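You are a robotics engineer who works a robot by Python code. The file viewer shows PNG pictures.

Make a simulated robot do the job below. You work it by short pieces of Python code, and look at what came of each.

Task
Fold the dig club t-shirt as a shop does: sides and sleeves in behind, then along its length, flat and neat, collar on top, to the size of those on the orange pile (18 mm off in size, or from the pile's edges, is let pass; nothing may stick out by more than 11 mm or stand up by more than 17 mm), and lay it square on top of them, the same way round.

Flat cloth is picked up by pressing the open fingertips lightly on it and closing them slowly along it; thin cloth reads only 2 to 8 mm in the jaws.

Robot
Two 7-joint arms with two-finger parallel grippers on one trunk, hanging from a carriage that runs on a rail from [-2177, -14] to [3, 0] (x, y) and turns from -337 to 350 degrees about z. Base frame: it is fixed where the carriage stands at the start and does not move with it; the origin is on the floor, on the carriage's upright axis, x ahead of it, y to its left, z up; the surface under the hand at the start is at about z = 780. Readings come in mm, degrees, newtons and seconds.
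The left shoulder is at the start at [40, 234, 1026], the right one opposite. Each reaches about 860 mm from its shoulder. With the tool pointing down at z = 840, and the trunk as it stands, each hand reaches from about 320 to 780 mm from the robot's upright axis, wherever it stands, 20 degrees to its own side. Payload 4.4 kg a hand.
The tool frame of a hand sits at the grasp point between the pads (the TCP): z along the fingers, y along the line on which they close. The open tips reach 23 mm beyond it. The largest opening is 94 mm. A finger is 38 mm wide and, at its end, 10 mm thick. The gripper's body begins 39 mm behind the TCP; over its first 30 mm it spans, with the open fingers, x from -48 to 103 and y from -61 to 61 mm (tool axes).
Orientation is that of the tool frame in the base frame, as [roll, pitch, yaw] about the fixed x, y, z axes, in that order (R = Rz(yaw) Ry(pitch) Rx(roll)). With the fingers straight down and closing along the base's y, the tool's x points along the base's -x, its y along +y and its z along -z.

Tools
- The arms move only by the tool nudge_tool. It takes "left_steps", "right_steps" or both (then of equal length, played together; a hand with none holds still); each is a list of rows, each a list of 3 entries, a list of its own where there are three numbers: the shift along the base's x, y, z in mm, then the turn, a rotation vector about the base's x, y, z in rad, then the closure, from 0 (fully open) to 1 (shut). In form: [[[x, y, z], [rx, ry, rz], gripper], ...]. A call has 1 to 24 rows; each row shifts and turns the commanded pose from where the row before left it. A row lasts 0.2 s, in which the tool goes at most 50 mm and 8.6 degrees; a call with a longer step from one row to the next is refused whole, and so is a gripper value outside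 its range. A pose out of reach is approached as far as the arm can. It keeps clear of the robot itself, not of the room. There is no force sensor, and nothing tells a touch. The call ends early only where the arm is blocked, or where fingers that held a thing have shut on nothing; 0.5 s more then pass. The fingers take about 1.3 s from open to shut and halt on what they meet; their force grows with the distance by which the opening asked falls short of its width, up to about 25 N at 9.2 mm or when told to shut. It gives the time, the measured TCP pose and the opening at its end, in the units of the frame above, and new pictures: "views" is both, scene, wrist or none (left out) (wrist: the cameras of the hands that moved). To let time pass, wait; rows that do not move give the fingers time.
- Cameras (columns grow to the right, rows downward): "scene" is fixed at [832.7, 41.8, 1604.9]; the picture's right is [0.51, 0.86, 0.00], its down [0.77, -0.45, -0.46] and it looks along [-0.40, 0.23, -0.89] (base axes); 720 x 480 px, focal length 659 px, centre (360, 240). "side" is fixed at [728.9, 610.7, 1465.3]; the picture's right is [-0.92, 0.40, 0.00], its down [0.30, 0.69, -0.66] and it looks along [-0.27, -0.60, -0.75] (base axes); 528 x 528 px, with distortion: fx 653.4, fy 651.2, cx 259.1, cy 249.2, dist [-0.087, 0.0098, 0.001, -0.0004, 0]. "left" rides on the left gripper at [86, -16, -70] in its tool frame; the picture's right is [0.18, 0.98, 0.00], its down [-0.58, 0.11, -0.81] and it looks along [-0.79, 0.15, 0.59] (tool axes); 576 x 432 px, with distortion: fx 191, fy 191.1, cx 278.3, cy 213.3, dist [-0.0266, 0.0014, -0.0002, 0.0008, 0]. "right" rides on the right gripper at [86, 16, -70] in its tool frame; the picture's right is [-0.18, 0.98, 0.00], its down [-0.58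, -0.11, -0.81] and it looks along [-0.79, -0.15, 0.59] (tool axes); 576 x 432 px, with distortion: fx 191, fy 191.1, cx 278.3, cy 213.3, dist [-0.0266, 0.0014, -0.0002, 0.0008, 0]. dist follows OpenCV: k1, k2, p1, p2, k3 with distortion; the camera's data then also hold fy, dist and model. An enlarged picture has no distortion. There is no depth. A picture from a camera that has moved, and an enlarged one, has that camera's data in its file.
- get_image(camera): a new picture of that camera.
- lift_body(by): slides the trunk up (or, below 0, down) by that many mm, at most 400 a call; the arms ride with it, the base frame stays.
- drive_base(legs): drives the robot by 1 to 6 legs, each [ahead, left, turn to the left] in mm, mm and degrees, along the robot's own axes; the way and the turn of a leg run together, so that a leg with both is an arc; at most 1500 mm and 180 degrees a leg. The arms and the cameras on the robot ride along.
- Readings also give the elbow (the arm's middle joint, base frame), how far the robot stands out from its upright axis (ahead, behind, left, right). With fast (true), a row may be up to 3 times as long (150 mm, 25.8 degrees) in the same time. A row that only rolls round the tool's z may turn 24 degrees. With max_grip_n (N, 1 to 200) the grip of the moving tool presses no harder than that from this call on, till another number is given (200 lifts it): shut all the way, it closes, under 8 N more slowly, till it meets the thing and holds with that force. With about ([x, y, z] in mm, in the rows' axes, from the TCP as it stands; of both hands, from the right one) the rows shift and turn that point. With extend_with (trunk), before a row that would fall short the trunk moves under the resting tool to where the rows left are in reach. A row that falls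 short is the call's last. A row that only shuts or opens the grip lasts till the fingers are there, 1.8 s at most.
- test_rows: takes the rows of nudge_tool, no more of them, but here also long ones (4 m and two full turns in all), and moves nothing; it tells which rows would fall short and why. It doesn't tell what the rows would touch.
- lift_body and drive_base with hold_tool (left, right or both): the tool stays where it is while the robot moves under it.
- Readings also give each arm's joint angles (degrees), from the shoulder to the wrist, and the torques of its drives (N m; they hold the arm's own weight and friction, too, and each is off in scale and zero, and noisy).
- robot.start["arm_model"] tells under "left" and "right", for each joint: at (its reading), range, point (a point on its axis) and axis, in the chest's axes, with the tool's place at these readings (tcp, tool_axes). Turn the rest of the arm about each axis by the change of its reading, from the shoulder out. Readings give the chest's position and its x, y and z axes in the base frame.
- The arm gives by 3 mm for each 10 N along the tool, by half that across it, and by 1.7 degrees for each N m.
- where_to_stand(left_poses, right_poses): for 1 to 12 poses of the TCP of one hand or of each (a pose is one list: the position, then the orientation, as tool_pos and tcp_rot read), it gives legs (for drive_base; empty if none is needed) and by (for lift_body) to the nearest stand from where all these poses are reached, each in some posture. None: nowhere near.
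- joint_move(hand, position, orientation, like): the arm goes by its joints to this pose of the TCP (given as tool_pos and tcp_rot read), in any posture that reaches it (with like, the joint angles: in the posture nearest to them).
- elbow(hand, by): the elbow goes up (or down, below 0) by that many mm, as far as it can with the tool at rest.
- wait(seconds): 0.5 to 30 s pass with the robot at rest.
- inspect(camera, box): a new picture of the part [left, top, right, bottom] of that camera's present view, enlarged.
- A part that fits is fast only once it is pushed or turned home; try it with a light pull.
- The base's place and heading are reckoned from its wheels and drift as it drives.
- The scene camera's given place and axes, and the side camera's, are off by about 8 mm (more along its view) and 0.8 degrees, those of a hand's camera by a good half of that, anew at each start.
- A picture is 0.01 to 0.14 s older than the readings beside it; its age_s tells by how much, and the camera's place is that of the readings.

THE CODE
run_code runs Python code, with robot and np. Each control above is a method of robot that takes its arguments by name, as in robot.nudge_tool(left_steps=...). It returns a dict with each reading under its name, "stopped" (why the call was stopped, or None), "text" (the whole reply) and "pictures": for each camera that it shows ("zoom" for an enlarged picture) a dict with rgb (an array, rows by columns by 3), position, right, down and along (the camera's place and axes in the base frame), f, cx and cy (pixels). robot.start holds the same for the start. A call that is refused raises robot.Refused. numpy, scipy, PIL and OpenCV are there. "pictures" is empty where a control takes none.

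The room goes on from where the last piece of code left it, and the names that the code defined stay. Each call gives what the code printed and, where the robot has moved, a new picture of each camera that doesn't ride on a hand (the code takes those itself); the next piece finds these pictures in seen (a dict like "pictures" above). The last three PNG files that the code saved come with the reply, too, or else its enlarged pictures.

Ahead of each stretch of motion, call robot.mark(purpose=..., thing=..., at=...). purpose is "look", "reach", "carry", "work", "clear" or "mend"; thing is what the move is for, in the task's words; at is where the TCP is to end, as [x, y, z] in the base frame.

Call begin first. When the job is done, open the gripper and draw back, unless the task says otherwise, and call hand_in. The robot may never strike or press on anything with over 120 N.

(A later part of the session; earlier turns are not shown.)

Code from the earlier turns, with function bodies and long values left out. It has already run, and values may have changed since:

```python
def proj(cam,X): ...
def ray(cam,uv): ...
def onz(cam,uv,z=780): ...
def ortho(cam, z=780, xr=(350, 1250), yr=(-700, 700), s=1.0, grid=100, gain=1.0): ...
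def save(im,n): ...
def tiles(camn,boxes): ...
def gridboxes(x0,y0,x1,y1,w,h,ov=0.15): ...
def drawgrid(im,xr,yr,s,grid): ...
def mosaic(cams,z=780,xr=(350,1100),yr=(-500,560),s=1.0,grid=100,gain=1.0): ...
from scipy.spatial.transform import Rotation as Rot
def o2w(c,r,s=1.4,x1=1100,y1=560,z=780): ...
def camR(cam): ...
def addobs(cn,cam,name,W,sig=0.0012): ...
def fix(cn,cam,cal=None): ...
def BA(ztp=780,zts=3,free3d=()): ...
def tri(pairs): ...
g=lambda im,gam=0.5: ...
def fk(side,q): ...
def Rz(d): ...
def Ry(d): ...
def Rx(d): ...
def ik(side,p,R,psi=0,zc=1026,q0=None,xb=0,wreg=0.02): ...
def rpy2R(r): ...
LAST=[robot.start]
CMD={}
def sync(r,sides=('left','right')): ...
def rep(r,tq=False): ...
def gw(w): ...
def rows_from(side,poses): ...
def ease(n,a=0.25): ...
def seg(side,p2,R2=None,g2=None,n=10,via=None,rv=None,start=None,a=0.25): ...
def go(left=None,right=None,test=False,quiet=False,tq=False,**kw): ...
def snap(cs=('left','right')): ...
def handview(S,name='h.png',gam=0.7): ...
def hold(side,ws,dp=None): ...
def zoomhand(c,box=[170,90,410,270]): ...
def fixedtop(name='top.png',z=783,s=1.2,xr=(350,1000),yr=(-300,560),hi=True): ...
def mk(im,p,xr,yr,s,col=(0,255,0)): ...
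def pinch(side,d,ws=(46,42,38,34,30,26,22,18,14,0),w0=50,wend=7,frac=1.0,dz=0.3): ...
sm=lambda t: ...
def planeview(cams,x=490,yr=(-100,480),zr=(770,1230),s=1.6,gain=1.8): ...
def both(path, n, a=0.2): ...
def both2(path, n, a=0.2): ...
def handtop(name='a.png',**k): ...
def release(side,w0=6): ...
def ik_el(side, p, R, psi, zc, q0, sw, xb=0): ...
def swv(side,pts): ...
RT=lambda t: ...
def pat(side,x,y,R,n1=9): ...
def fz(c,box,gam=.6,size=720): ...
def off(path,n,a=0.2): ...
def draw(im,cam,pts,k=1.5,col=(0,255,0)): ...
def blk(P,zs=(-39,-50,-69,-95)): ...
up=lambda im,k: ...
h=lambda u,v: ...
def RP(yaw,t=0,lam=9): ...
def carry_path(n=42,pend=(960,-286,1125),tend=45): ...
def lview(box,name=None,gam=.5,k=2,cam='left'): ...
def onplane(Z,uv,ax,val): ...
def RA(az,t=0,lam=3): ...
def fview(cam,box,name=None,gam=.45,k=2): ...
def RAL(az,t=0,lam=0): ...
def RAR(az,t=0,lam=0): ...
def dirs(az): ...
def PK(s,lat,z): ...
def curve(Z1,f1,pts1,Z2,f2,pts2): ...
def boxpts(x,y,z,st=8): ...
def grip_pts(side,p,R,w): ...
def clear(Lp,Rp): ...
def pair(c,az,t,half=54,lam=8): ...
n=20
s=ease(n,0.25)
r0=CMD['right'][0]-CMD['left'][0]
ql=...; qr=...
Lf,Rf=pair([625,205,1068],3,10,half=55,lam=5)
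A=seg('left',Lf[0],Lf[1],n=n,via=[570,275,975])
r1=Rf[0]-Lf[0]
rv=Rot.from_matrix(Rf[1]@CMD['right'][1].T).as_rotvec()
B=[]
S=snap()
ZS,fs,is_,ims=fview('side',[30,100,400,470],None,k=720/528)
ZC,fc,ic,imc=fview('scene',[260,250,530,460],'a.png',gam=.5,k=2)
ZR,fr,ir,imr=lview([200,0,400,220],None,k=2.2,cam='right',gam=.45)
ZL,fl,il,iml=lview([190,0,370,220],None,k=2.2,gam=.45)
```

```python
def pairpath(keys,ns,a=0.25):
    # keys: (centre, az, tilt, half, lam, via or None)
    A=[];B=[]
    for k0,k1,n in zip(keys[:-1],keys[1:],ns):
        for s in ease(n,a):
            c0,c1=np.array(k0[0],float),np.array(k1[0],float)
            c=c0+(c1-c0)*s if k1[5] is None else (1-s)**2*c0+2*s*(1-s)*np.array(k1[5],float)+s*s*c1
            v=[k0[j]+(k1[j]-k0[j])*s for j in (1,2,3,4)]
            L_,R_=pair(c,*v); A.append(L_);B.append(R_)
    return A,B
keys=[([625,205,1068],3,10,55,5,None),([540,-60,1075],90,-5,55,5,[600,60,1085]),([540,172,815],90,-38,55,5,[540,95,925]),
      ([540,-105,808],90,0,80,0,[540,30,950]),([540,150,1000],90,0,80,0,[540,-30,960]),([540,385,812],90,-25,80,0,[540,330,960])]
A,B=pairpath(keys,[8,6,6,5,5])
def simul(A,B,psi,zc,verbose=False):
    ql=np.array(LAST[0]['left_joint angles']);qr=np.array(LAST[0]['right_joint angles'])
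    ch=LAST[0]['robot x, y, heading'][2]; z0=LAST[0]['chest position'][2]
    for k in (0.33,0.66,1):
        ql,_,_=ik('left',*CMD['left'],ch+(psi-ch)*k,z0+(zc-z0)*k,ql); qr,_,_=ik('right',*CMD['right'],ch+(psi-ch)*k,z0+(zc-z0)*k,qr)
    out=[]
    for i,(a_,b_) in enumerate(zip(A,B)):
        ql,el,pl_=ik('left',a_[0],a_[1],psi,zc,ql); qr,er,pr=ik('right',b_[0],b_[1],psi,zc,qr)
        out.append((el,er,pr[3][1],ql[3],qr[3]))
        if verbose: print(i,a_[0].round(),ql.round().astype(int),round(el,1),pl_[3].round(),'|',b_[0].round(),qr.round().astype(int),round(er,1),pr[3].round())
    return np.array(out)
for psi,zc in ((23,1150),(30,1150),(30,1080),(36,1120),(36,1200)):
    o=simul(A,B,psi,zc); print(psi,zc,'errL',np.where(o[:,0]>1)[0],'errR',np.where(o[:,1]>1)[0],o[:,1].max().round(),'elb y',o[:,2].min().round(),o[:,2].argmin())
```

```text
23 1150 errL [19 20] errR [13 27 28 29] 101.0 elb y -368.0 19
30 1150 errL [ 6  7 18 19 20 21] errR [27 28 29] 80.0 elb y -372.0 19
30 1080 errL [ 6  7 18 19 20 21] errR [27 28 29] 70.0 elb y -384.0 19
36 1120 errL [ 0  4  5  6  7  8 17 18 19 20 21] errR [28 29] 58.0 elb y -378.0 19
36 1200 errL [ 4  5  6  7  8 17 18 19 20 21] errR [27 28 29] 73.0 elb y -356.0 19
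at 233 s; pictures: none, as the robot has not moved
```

```python
keys=[([625,205,1068],3,10,55,5,None),([528,-65,1075],90,-5,55,5,[590,60,1085]),([528,160,815],90,-35,55,5,[528,85,925])]
A,B=pairpath(keys,[8,6])
for psi,zc in ((23.1,1277),(23.1,1170),(23.1,1120)):
    o=simul(A,B,psi,zc,verbose=(zc==1170)); print(psi,zc,'errL',o[:,0].round(),'errR',o[:,1].round(),'elb y',o[:,2].min().round(),o[:,2].argmin())
print([clear(a_,b_)[0] for a_,b_ in zip(A,B)])
```

```text
23.1 1277 errL [0. 0. 0. 0. 0. 0. 0. 0. 0. 0. 0. 0. 0. 0.] errR [ 0.  0.  0.  0.  0.  0.  0.  0.  0.  0.  0.  0.  1. 20.] elb y -352.0 7
0 [ 613.  242. 1070.] [ 105    4 -111   58  113  -72  -56] 0.0 [ 282.  370. 1259.] | [ 629.  133. 1070.] [ 94  27 -87  81  86 -88 -22] 0.0 [ 504. -194. 1196.]
1 [ 591.  200. 1074.] [ 109    2 -112   64  114  -72  -37] 0.0 [ 282.  358. 1278.] | [ 629.   97. 1074.] [ 94  32 -85  84  90 -89 -35] 0.0 [ 503. -227. 1194.]
2 [ 567.  152. 1077.] [ 112   -1 -114   69  116  -71  -17] 0.0 [ 283.  338. 1295.] | [ 628.   60. 1077.] [ 93  37 -84  86  93 -91 -51] 0.0 [ 499. -258. 1192.]
3 [ 543.  103. 1078.] [ 114   -5 -114   73  119  -70    2] 0.0 [ 284.  313. 1310.] | [ 623.   27. 1078.] [ 93  40 -84  88  96 -94 -65] 0.0 [ 495. -282. 1190.]
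4 [ 520.   52. 1079.] [ 117   -9 -115   75  123  -67   20] 0.0 [ 284.  282. 1323.] | [ 615.   -3. 1079.] [ 93  44 -84  91  97 -97 -79] 0.0 [ 489. -303. 1190.]
5 [4.990e+02 1.000e+00 1.078e+03] [ 119  -14 -115   76  126  -65   37] 0.0 [ 283.  248. 1333.] | [ 604.  -31. 1078.] [  93   47  -84   94   98 -101  -91] 0.0 [ 483. -323. 1190.]
6 [ 481.  -45. 1076.] [ 122  -19 -115   77  129  -62   52] 0.0 [ 279.  214. 1341.] | [ 590.  -55. 1076.] [  94   50  -84   99   98 -103 -102] 0.0 [ 476. -341. 1190.]
7 [ 473.  -65. 1075.] [ 123  -21 -115   76  130  -60   59] 0.0 [ 276.  198. 1344.] | [ 583.  -65. 1075.] [  94   51  -84  101   97 -104 -106] 0.0 [ 473. -350. 1189.]
8 [ 473.  -37. 1046.] [ 120  -17 -117   82  128  -54   59] 0.0 [ 282.  229. 1335.] | [ 583.  -37. 1046.] [  92   47  -87   99   95 -103 -104] 0.0 [ 485. -320. 1180.]
9 [473.  18. 989.] [ 115   -9 -122   89  124  -43   57] 0.0 [ 291.  286. 1306.] | [583.  18. 989.] [  88   36  -91   91   90 -103 -101] 0.0 [ 500. -255. 1158.]
10 [473.  66. 935.] [ 107   -2 -126   92  120  -36   52] 0.0 [ 292.  339. 1265.] | [583.  66. 935.] [  84   26  -95   81   87 -103 -101] 0.0 [ 503. -188. 1133.]
11 [473. 109. 884.] [  99    5 -126   91  119  -32   44] 0.0 [ 284.  388. 1211.] | [583. 109. 884.] [  81   15  -98   67   85 -103 -103] 0.0 [ 490. -120. 1107.]
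12 [473. 145. 837.] [  89   12 -123   87  120  -32   31] 0.0 [ 265.  427. 1149.] | [583. 145. 837.] [  77    3 -102   48   82 -104 -109] 0.0 [ 459.  -48. 1077.]
13 [473. 160. 815.] [  84   15 -120   85  122  -33   25] 0.0 [ 253.  440. 1119.] | [583. 160. 815.] [  74   -5 -104   34   81 -103 -115] 0.0 [ 431.   -6. 1060.]
23.1 1170 errL [0. 0. 0. 0. 0. 0. 0. 0. 0. 0. 0. 0. 0. 0.] errR [0. 0. 0. 0. 0. 0. 0. 0. 0. 0. 0. 0. 0. 0.] elb y -350.0 7
23.1 1120 errL [0. 0. 0. 0. 0. 0. 0. 0. 0. 0. 0. 0. 0. 0.] errR [0. 0. 0. 0. 0. 0. 0. 0. 0. 0. 0. 0. 0. 0.] elb y -344.0 7
[14.4, 14.4, 14.4, 14.4, 14.4, 14.4, 14.4, 14.4, 14.4, 14.4, 14.4, 14.4, 14.4, 14.4]
at 233 s; pictures: none, as the robot has not moved
```

```python
robot.mark(purpose='mend',thing='dig club t-shirt (lay it along the table to open it and redo the right side)',at=[583,-55,1072])
r=robot.lift_body(by=-120,hold_tool='both'); rep(r); sync(r)
keys=[([625,205,1068],3,10,55,5,None),([528,-55,1072],90,-5,55,5,[590,60,1085])]
A,B=pairpath(keys,[20],a=0.2)
go(A,B,test=True)
r=go(A[:14],B[:14])
```

```text
t 235.6 stopped None base [-0.4, -0.4, 23.1] chest [-0.0, 0.0, 1158.2] out [720.0, 90.0, 310.0, 430.0]
  left [ 622.6  259.9 1068.7] err [ 0.5 -0.   0.7] rerr [-0.2 -0.2 -0.1] w 7.8 q [105, 4, -110, 54, 114, -73, -65] elb [282.0, 372.0, 1246.0]
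  right [ 628.2  148.8 1068.1] err [ 0.3 -1.3  0.1] rerr [-0.   0.  -0.2] w 4.5 q [96, 24, -88, 79, 86, -88, -16] elb [502.0, -176.0, 1194.0]
max step [(np.float64(20.8), np.float64(5.1)), (np.float64(15.4), np.float64(5.1))]
every row is in reach
t 239.0 stopped None base [-0.4, -0.4, 23.1] chest [-0.2, -0.1, 1157.5] out [630.0, 90.0, 300.0, 550.0]
  left [ 508.2   29.8 1075.4] err [-0.4 -0.4 -1.4] rerr [-0.1  0.3  0.1] w 7.8 q [119, -11, -114, 76, 125, -67, 29] elb [281.0, 269.0, 1321.0]
  right [ 609.2  -13.2 1075.7] err [-0.5 -0.  -1.1] rerr [ 0.1 -0.   0.2] w 4.3 q [94, 45, -83, 92, 98, -100, -85] elb [488.0, -309.0, 1182.0]
at 239 s; pictures: scene, side
```

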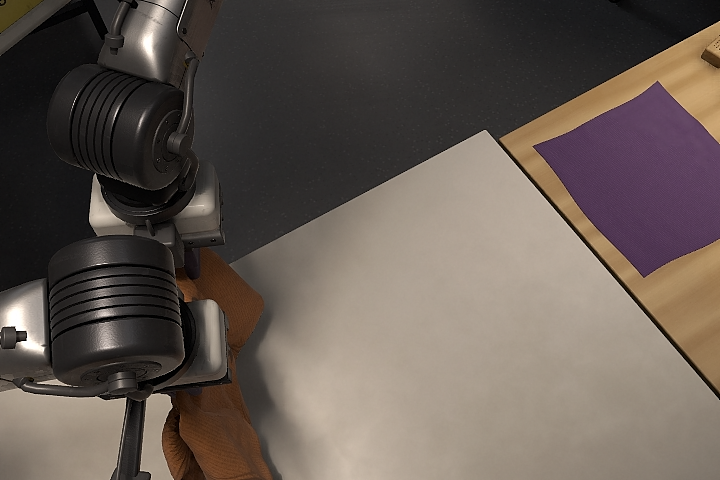

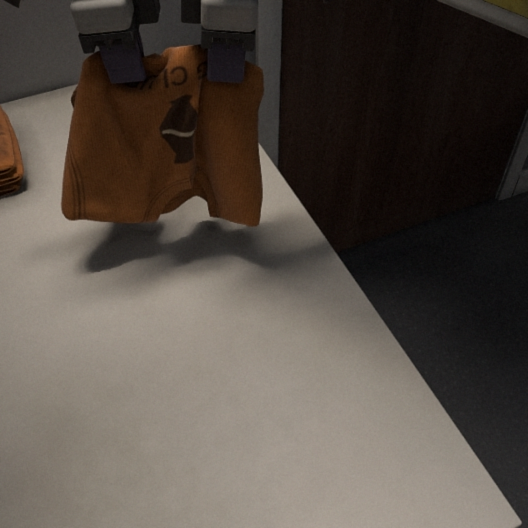

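```python
ZS,fs,is_,ims=fview('side',[40,10,290,260],'a.png')
ZC,fc,ic,imc=fview('scene',[60,200,400,480],'b.png',gam=.5,k=1.8)
```

```text
at 241 s; pictures: a.png, b.png
```

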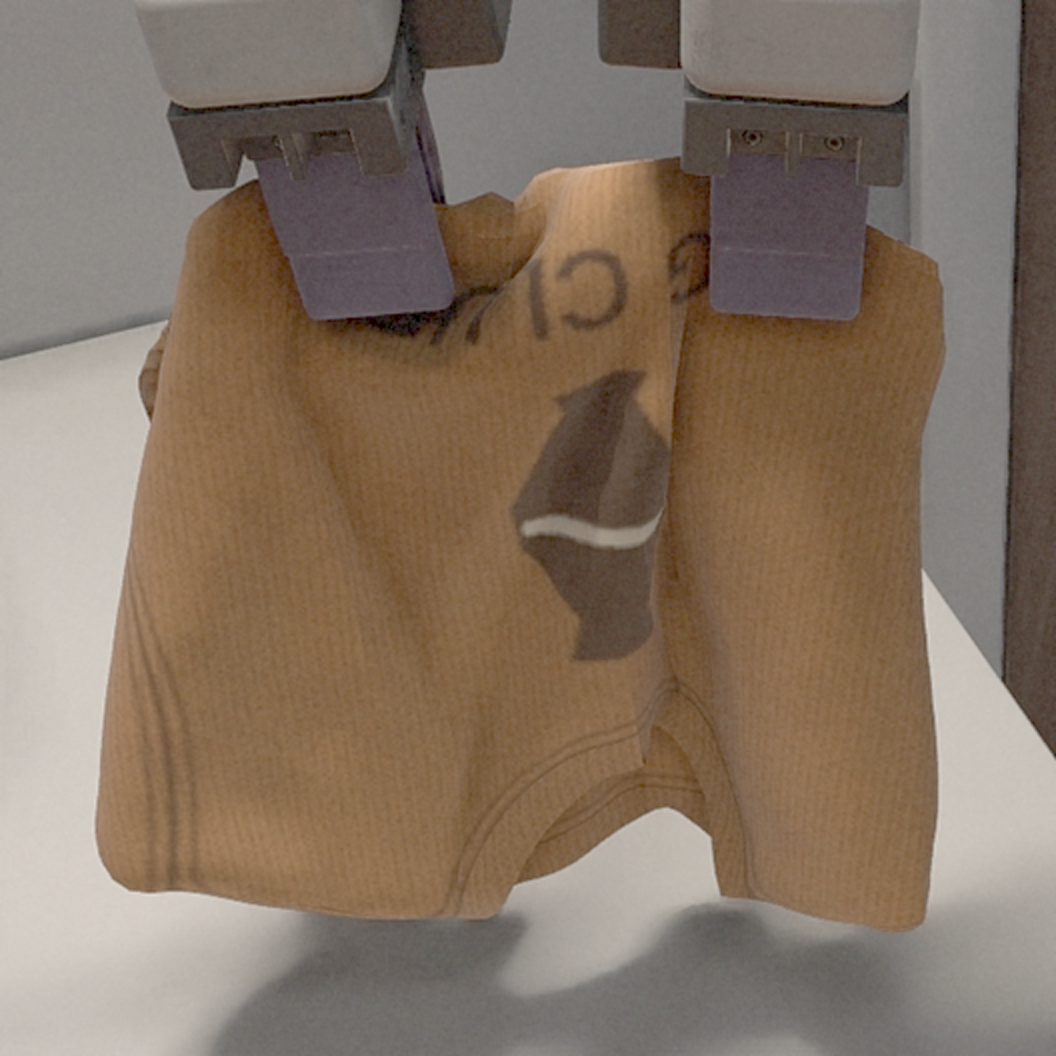

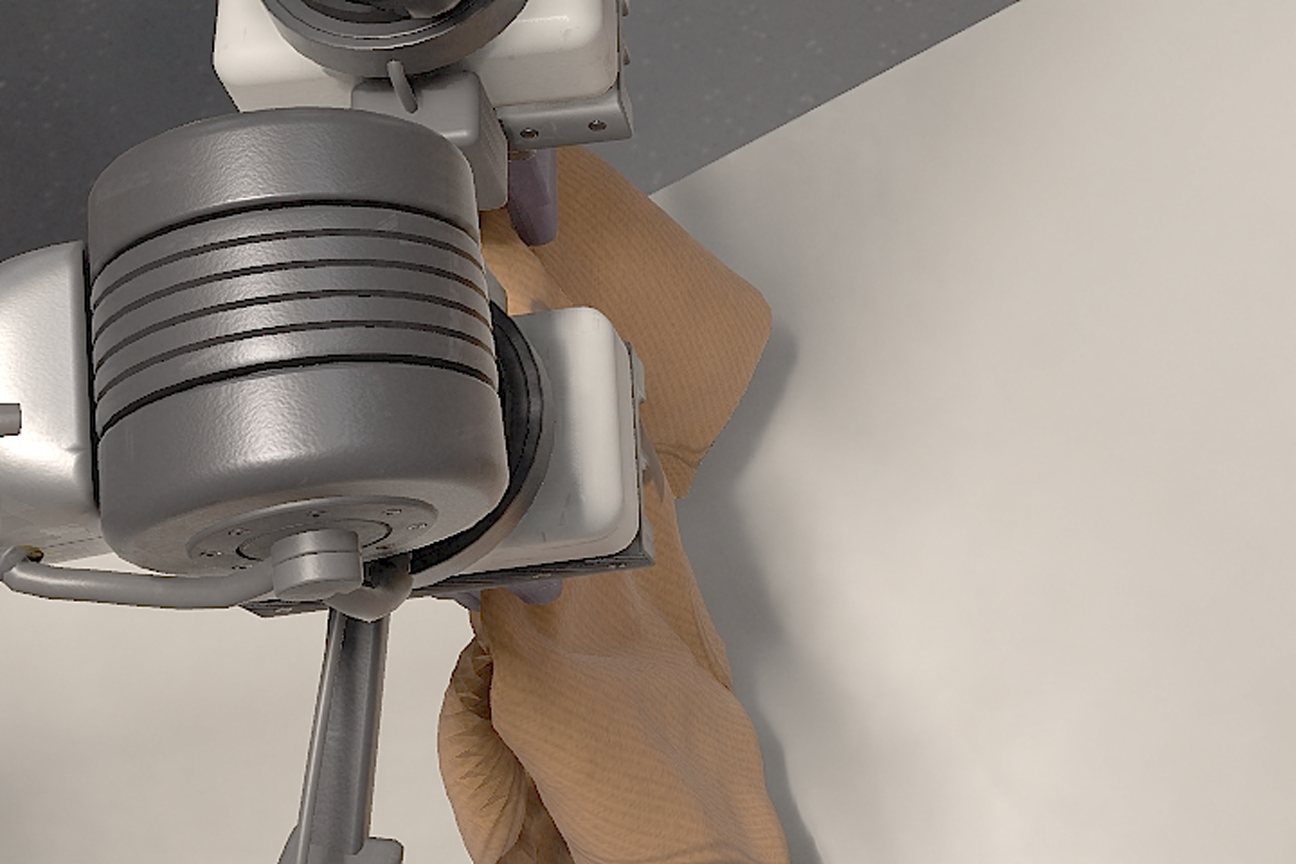

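```python
s14=ease(20,0.2)[13]
c14=(A[13][0]+B[13][0])/2
keys=[(c14,3+87*s14,10-15*s14,55,5,None),([530,-55,1068],90,-5,62,2,None),([530,178,814],90,-34,62,2,[530,105,985])]
A2,B2=pairpath(keys,[6,18],a=0.2)
o=simul(A2,B2,23.1,1158); print(o[:,0].round(),o[:,1].round(),o[:,2].round())
print([((a_[0]+b_[0])/2)[1:].round().tolist() for a_,b_ in zip(A2,B2)])
go(A2,B2,test=True)
```

```text
[0. 0. 0. 0. 0. 0. 0. 0. 0. 0. 0. 0. 0. 0. 0. 0. 0. 0. 0. 0. 0. 0. 0. 0.] [0. 0. 0. 0. 0. 0. 0. 0. 0. 0. 0. 0. 0. 0. 0. 0. 0. 0. 0. 0. 0. 0. 0. 0.] [-312. -318. -324. -330. -337. -341. -335. -323. -305. -283. -261. -240.
 -218. -196. -175. -153. -131. -109.  -87.  -63.  -38.  -15.    4.   16.]
[[1.0, 1076.0], [-11.0, 1074.0], [-23.0, 1072.0], [-36.0, 1071.0], [-48.0, 1069.0], [-55.0, 1068.0], [-49.0, 1065.0], [-37.0, 1059.0], [-21.0, 1049.0], [-2.0, 1036.0], [17.0, 1023.0], [35.0, 1009.0], [52.0, 995.0], [68.0, 979.0], [83.0, 963.0], [98.0, 946.0], [112.0, 929.0], [125.0, 910.0], [138.0, 891.0], [150.0, 871.0], [161.0, 851.0], [170.0, 833.0], [175.0, 820.0], [178.0, 814.0]]
max step [(np.float64(23.4), np.float64(4.6)), (np.float64(23.4), np.float64(4.7))]
every row is in reach
at 241 s; pictures: scene, side
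```

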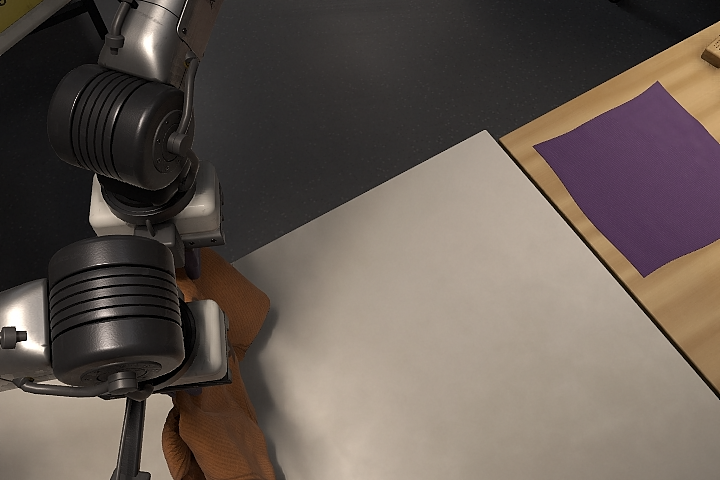

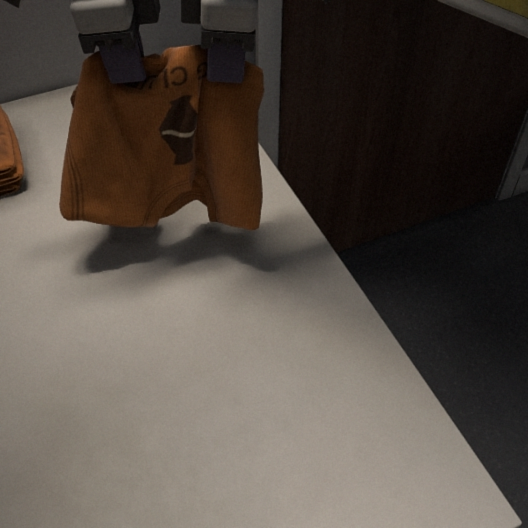

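```python
keys=[(c14,3+87*s14,10-15*s14,55,5,None),([530,-55,1066],90,-5,62,2,None),([530,75,990],90,-14,62,2,[530,25,1040])]
A2,B2=pairpath(keys,[6,11],a=0.2)
r=go(A2,B2)
ZS,fs,is_,ims=fview('side',[60,40,340,320],'a.png',k=1.6)
ZR,fr,ir,imr=lview([100,0,480,260],None,k=1.6,cam='right',gam=.45)
ZL,fl,il,iml=lview([100,0,480,260],None,k=1.6,gam=.45)
save(np.hstack([iml,imr]),'b.png')
```

```text
t 245.1 stopped None base [-0.4, -0.3, 23.1] chest [-0.1, 0.2, 1157.8] out [680.0, 90.0, 300.0, 450.0]
  left [467.1  75.9 988.5] err [-0.9  0.9 -1.5] rerr [ 0.  -0.1 -0.2] w 7.8 q [112, 1, -119, 93, 121, -50, 53] elb [279.0, 348.0, 1284.0]
  right [591.6  75.2 988.9] err [-0.4  0.2 -1.1] rerr [ 0.2  0.1 -0.1] w 4.3 q [89, 28, -91, 84, 89, -103, -101] elb [505.0, -200.0, 1153.0]
at 246 s; pictures: scene, side, a.png, b.png
```

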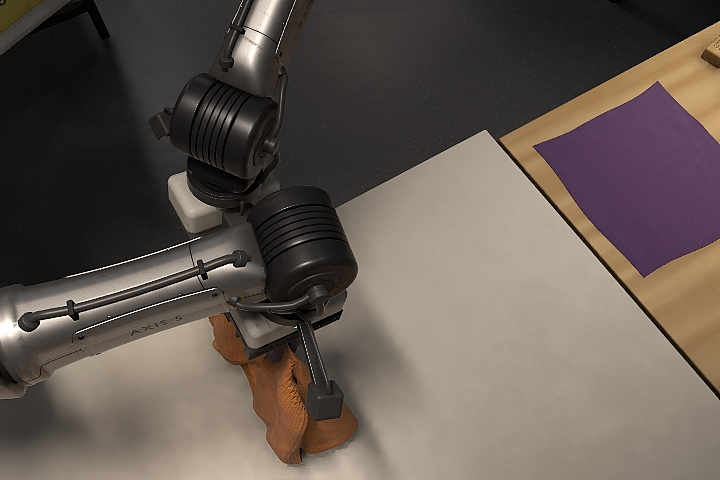

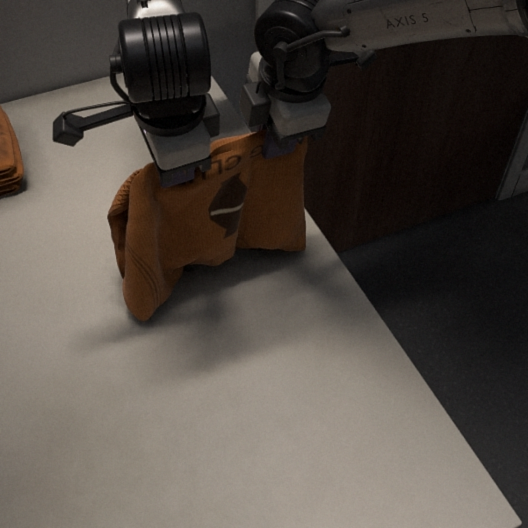

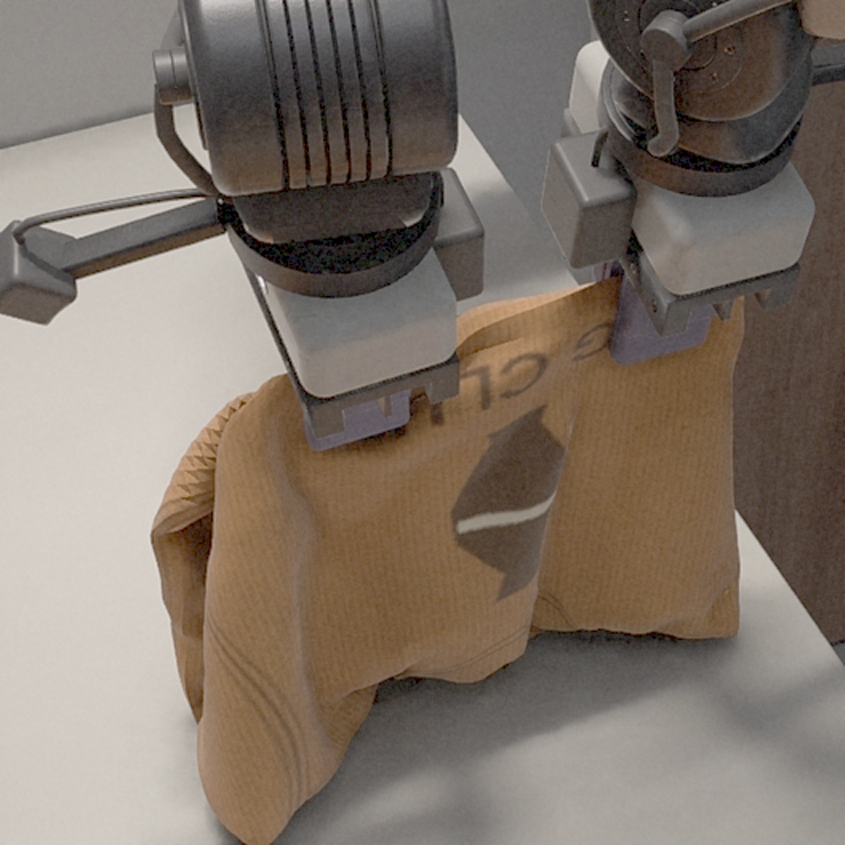

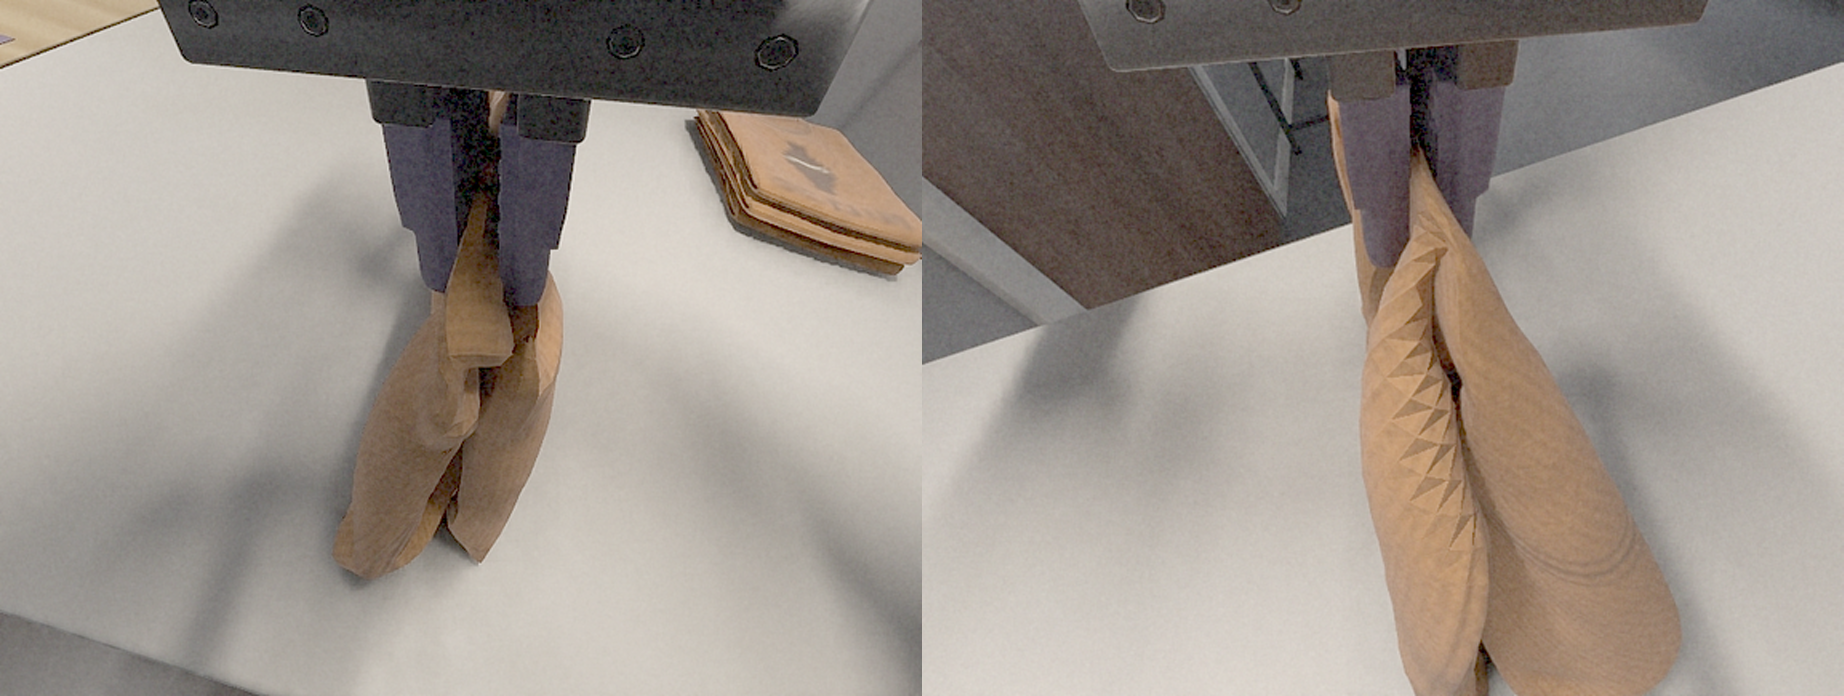

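```python
keys=[([530,75,990],90,-14,62,2,None),([530,20,1052],90,-52,62,2,[530,60,1045])]
A2,B2=pairpath(keys,[9],a=0.25)
o=simul(A2,B2,23.1,1158); print(o[:,0].round(),o[:,1].round(),o[:,2].round())
print(robot.test_rows(left_steps=rows_from('left',A2),right_steps=rows_from('right',B2))['text'])
keys2=[([530,20,1052],90,-52,62,2,None),([530,170,822],90,-45,62,2,[530,110,960])]
A3,B3=pairpath(keys2,[8]); o=simul(A2+A3,B2+B3,23.1,1158,verbose=True)
```

```text
[0. 0. 0. 0. 0. 0. 0. 0. 0.] [0. 0. 0. 0. 0. 0. 0. 0. 0.] [-196. -188. -180. -171. -161. -150. -138. -129. -125.]
every row is in reach
0 [468.  73. 995.] [ 112    1 -118   93  122  -50   53] 0.0 [ 278.  353. 1283.] | [592.  73. 995.] [  90   27  -91   83   89 -105 -101] 0.0 [ 504. -196. 1158.]
1 [ 468.   70. 1006.] [ 111    3 -115   93  123  -49   51] 0.0 [ 275.  365. 1278.] | [ 592.   70. 1006.] [  92   26  -92   82   90 -109 -101] 0.0 [ 504. -188. 1166.]
2 [ 468.   64. 1018.] [ 109    5 -113   93  125  -48   50] 0.0 [ 272.  377. 1270.] | [ 592.   64. 1018.] [  93   25  -94   81   90 -113 -101] 0.0 [ 504. -180. 1175.]
3 [ 468.   57. 1029.] [ 107    7 -110   94  127  -46   48] 0.0 [ 271.  388. 1261.] | [ 592.   57. 1029.] [  98   23 -102   80   95 -113 -102] 0.0 [ 501. -171. 1204.]
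4 [ 468.   50. 1037.] [ 105    8 -107   94  128  -45   46] 0.0 [ 270.  396. 1249.] | [ 592.   50. 1037.] [ 103   21 -110   79   99 -113 -103] 0.0 [ 496. -161. 1229.]
5 [ 468.   42. 1044.] [ 103    9 -105   94  129  -43   45] 0.0 [ 270.  403. 1235.] | [ 592.   42. 1044.] [ 107   19 -117   78  103 -113 -104] 0.0 [ 489. -150. 1251.]
6 [ 468.   32. 1048.] [ 100   10 -102   94  131  -41   43] 0.0 [ 271.  407. 1219.] | [ 592.   32. 1048.] [ 110   17 -124   78  106 -113 -106] 0.0 [ 483. -138. 1268.]
7 [ 468.   24. 1051.] [  98   10 -100   94  132  -39   42] 0.0 [ 272.  410. 1204.] | [ 592.   24. 1051.] [ 112   15 -130   78  108 -113 -107] 0.0 [ 477. -129. 1280.]
8 [ 468.   20. 1052.] [ 97  10 -99  94 132 -39  41] 0.0 [ 273.  410. 1197.] | [ 592.   20. 1052.] [ 113   14 -132   78  109 -113 -108] 0.0 [ 474. -125. 1285.]
9 [ 468.   31. 1041.] [  96   11 -100   94  132  -39   40] 0.0 [ 270.  417. 1191.] | [ 592.   31. 1041.] [ 112   12 -132   76  109 -112 -108] 0.0 [ 475. -114. 1276.]
10 [ 468.   54. 1014.] [  94   14 -101   95  131  -39   37] 0.0 [ 262.  431. 1175.] | [ 592.   54. 1014.] [ 108    9 -132   72  109 -111 -107] 0.0 [ 475.  -91. 1254.]
11 [468.  79. 982.] [  91   16 -103   94  130  -40   34] 0.0 [ 254.  445. 1158.] | [592.  79. 982.] [ 104    5 -131   66  109 -109 -108] 0.0 [ 473.  -66. 1227.]
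12 [468. 102. 948.] [  88   18 -104   93  129  -40   30] 0.0 [ 246.  455. 1138.] | [592. 102. 948.] [  99    2 -131   59  108 -108 -109] 0.0 [ 467.  -41. 1197.]
13 [468. 125. 913.] [  85   20 -105   91  128  -41   26] 0.0 [ 239.  462. 1118.] | [592. 125. 913.] [  94   -3 -132   51  107 -107 -111] 0.0 [ 456.  -16. 1162.]
14 [468. 145. 875.] [  82   21 -106   88  127  -42   22] 0.0 [ 232.  466. 1096.] | [592. 145. 875.] [  88   -8 -133   39  106 -105 -115] 0.0 [ 438.   11. 1121.]
15 [468. 163. 839.] [  78   21 -106   85  126  -42   17] 0.0 [ 226.  467. 1075.] | [592. 163. 839.] [  79  -15 -135   20  103 -105 -123] 0.0 [ 400.   44. 1066.]
16 [468. 170. 822.] [  77   21 -107   83  126  -42   15] 0.0 [ 223.  466. 1066.] | [592. 170. 822.] [  74  -18 -135   10  102 -104 -127] 5.0 [ 377.   57. 1041.]
at 246 s; pictures: scene, side
```

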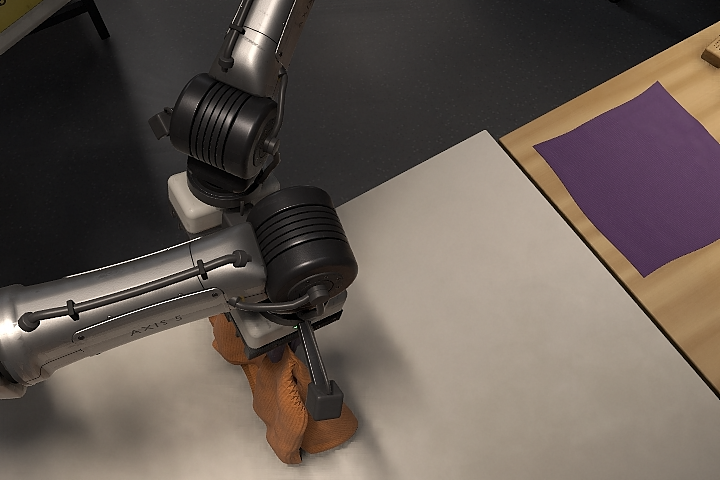

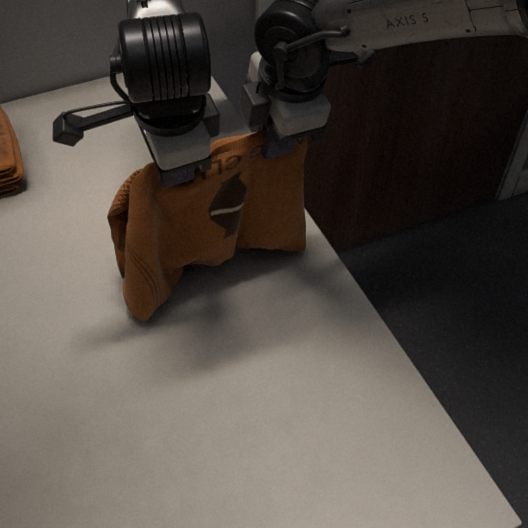

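```python
r=go(A2,B2)
ZR,fr,ir,imr=lview([0,0,480,300],None,k=1.6,cam='right',gam=.45)
ZL,fl,il,iml=lview([100,0,576,300],None,k=1.6,gam=.45)
save(np.hstack([iml,imr]),'b.png')
ZS,fs,is_,ims=fview('side',[40,40,340,340],'a.png',k=1.6)
```

```text
t 248.3 stopped None base [-0.4, -0.4, 23.1] chest [-0.1, 0.0, 1157.5] out [680.0, 90.0, 330.0, 390.0]
  left [ 468.1   20.6 1050.6] err [ 0.1  0.6 -1.4] rerr [-0.1  0.1  0. ] w 7.8 q [97, 10, -100, 94, 133, -38, 40] elb [273.0, 410.0, 1198.0]
  right [ 592.1   19.9 1051.2] err [ 0.1 -0.1 -0.8] rerr [ 0.   0.1 -0. ] w 4.3 q [112, 15, -129, 78, 107, -115, -107] elb [478.0, -130.0, 1276.0]
at 250 s; pictures: scene, side, b.png, a.png
```

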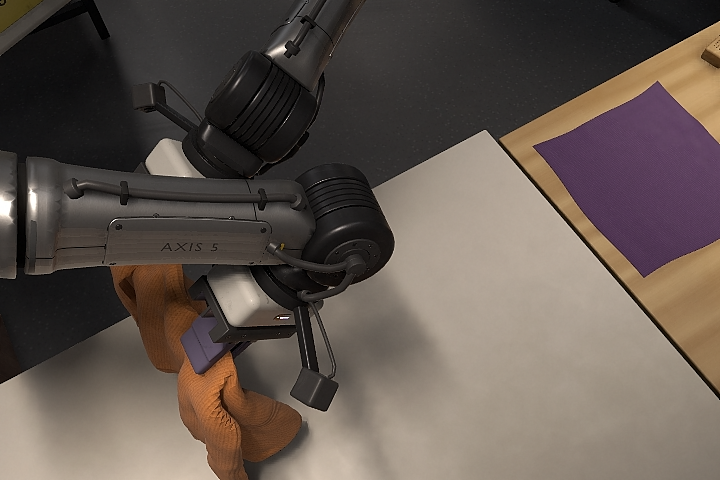

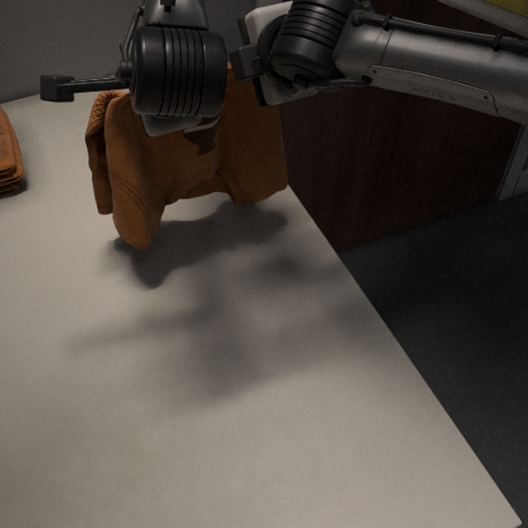

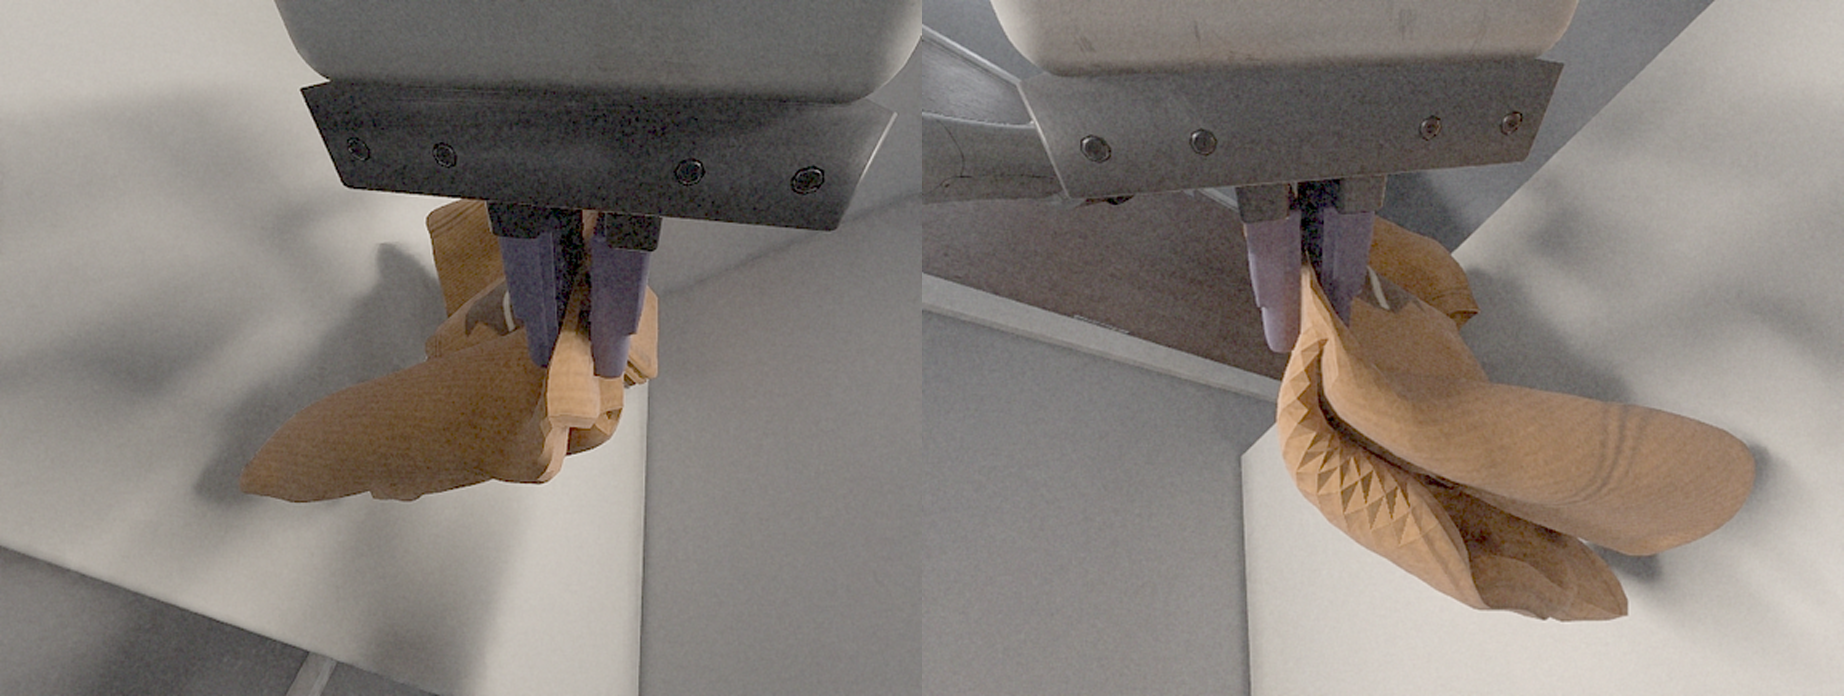

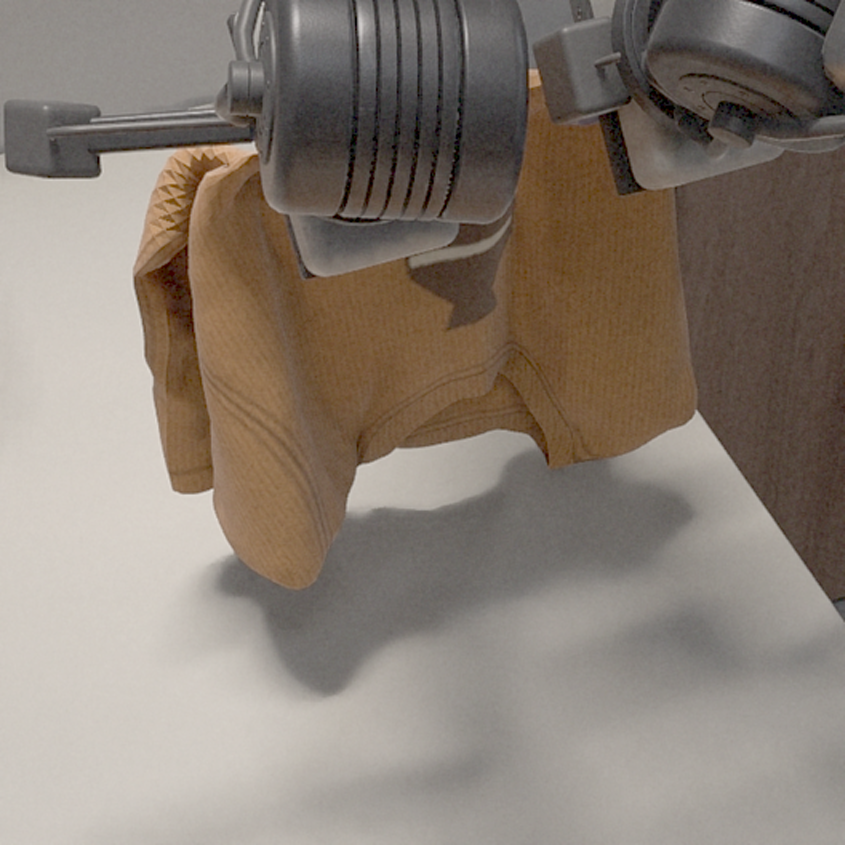

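```python
c0=fix('scene',seen['scene'])
W2=imr.shape[1]
print('far shoulder',tri([(ZS,fs(300,585)),(c0,(300,423)),(ZR,fr(1752-W2,470))]))
print('far shoulder low',tri([(ZS,fs(235,555)),(ZR,fr(1640-W2,552))]))
print('near shoulder',tri([(ZS,fs(695,410)),(ZL,fl(243,487))]))
print('hem far',tri([(ZS,fs(178,492)),(ZR,fr(1625-W2,612))]))
print('neck near',tri([(ZS,fs(552,467)),(ZR,fr(1477-W2,312))]))
```

```text
far shoulder (array([647.7402777 ,  58.6839743 , 854.07815203]), [7.1, 2.8, 5.3])
far shoulder low (array([658.49158198,  -5.94831037, 818.32058358]), [0.0, 0.0])
near shoulder (array([425.71743977,  24.76779548, 853.20161285]), [1.5, 1.5])
hem far (array([676.05342881, -17.95210132, 857.99414705]), [0.3, 0.3])
neck near (array([500.96298867,  13.45605721, 831.46073894]), [2.0, 2.0])
at 250 s; pictures: none, as the robot has not moved
```

```python
seq=[(8,1044,-50),(-8,1033,-47),(-26,1022,-44)]
y,z=seq[-1][:2]
for (dy,dz),t in zip([(55,-35),(50,-42),(40,-42),(28,-36),(17,-27),(8,-15),(3,-7)],[-43,-42,-40,-38,-36,-34,-33]):
    y+=dy;z+=dz;seq.append((y,z,t))
A2=[];B2=[]
for y,z,t in seq:
    L_,R_=pair([530,y,z],90,t,62,2);A2.append(L_);B2.append(R_)
print(seq[-1],robot.test_rows(left_steps=rows_from('left',A2),right_steps=rows_from('right',B2))['text'])
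robot.mark(purpose='mend',thing='dig club t-shirt (lay it along the table, collar half underneath)',at=[592,175,818])
r=go(A2,B2,fast=True)
ZR,fr,ir,imr=lview([100,0,576,300],None,k=1.6,cam='right',gam=.45)
ZL,fl,il,iml=lview([0,0,476,300],None,k=1.6,gam=.45)
save(np.hstack([iml,imr]),'b.png')
ZS,fs,is_,ims=fview('side',[40,100,380,440],None,k=720/528)
ZC,fc,ic,imc=fview('scene',[80,200,500,480],None,gam=.55,k=1.5)
save(np.hstack([imc,ims]),'a.png')
```

```text
(175, 818, -33) every row is in reach
t 252.6 stopped None base [-0.4, -0.3, 23.1] chest [0.1, -0.0, 1156.5] out [740.0, 90.0, 400.0, 300.0]
  left [467.2 174.8 817.3] err [-0.8 -0.2 -0.7] rerr [-0.1 -0.  -0.2] w 7.8 q [85, 17, -118, 86, 121, -39, 26] elb [246.9, 451.0, 1113.0]
  right [591.9 175.1 817.1] err [-0.1  0.1 -0.9] rerr [-0.4  0.2 -0.1] w 4.3 q [80, -9, -124, 32, 100, -96, -116] elb [426.0, 16.0, 1078.0]
at 253 s; pictures: scene, side, b.png, a.png
```

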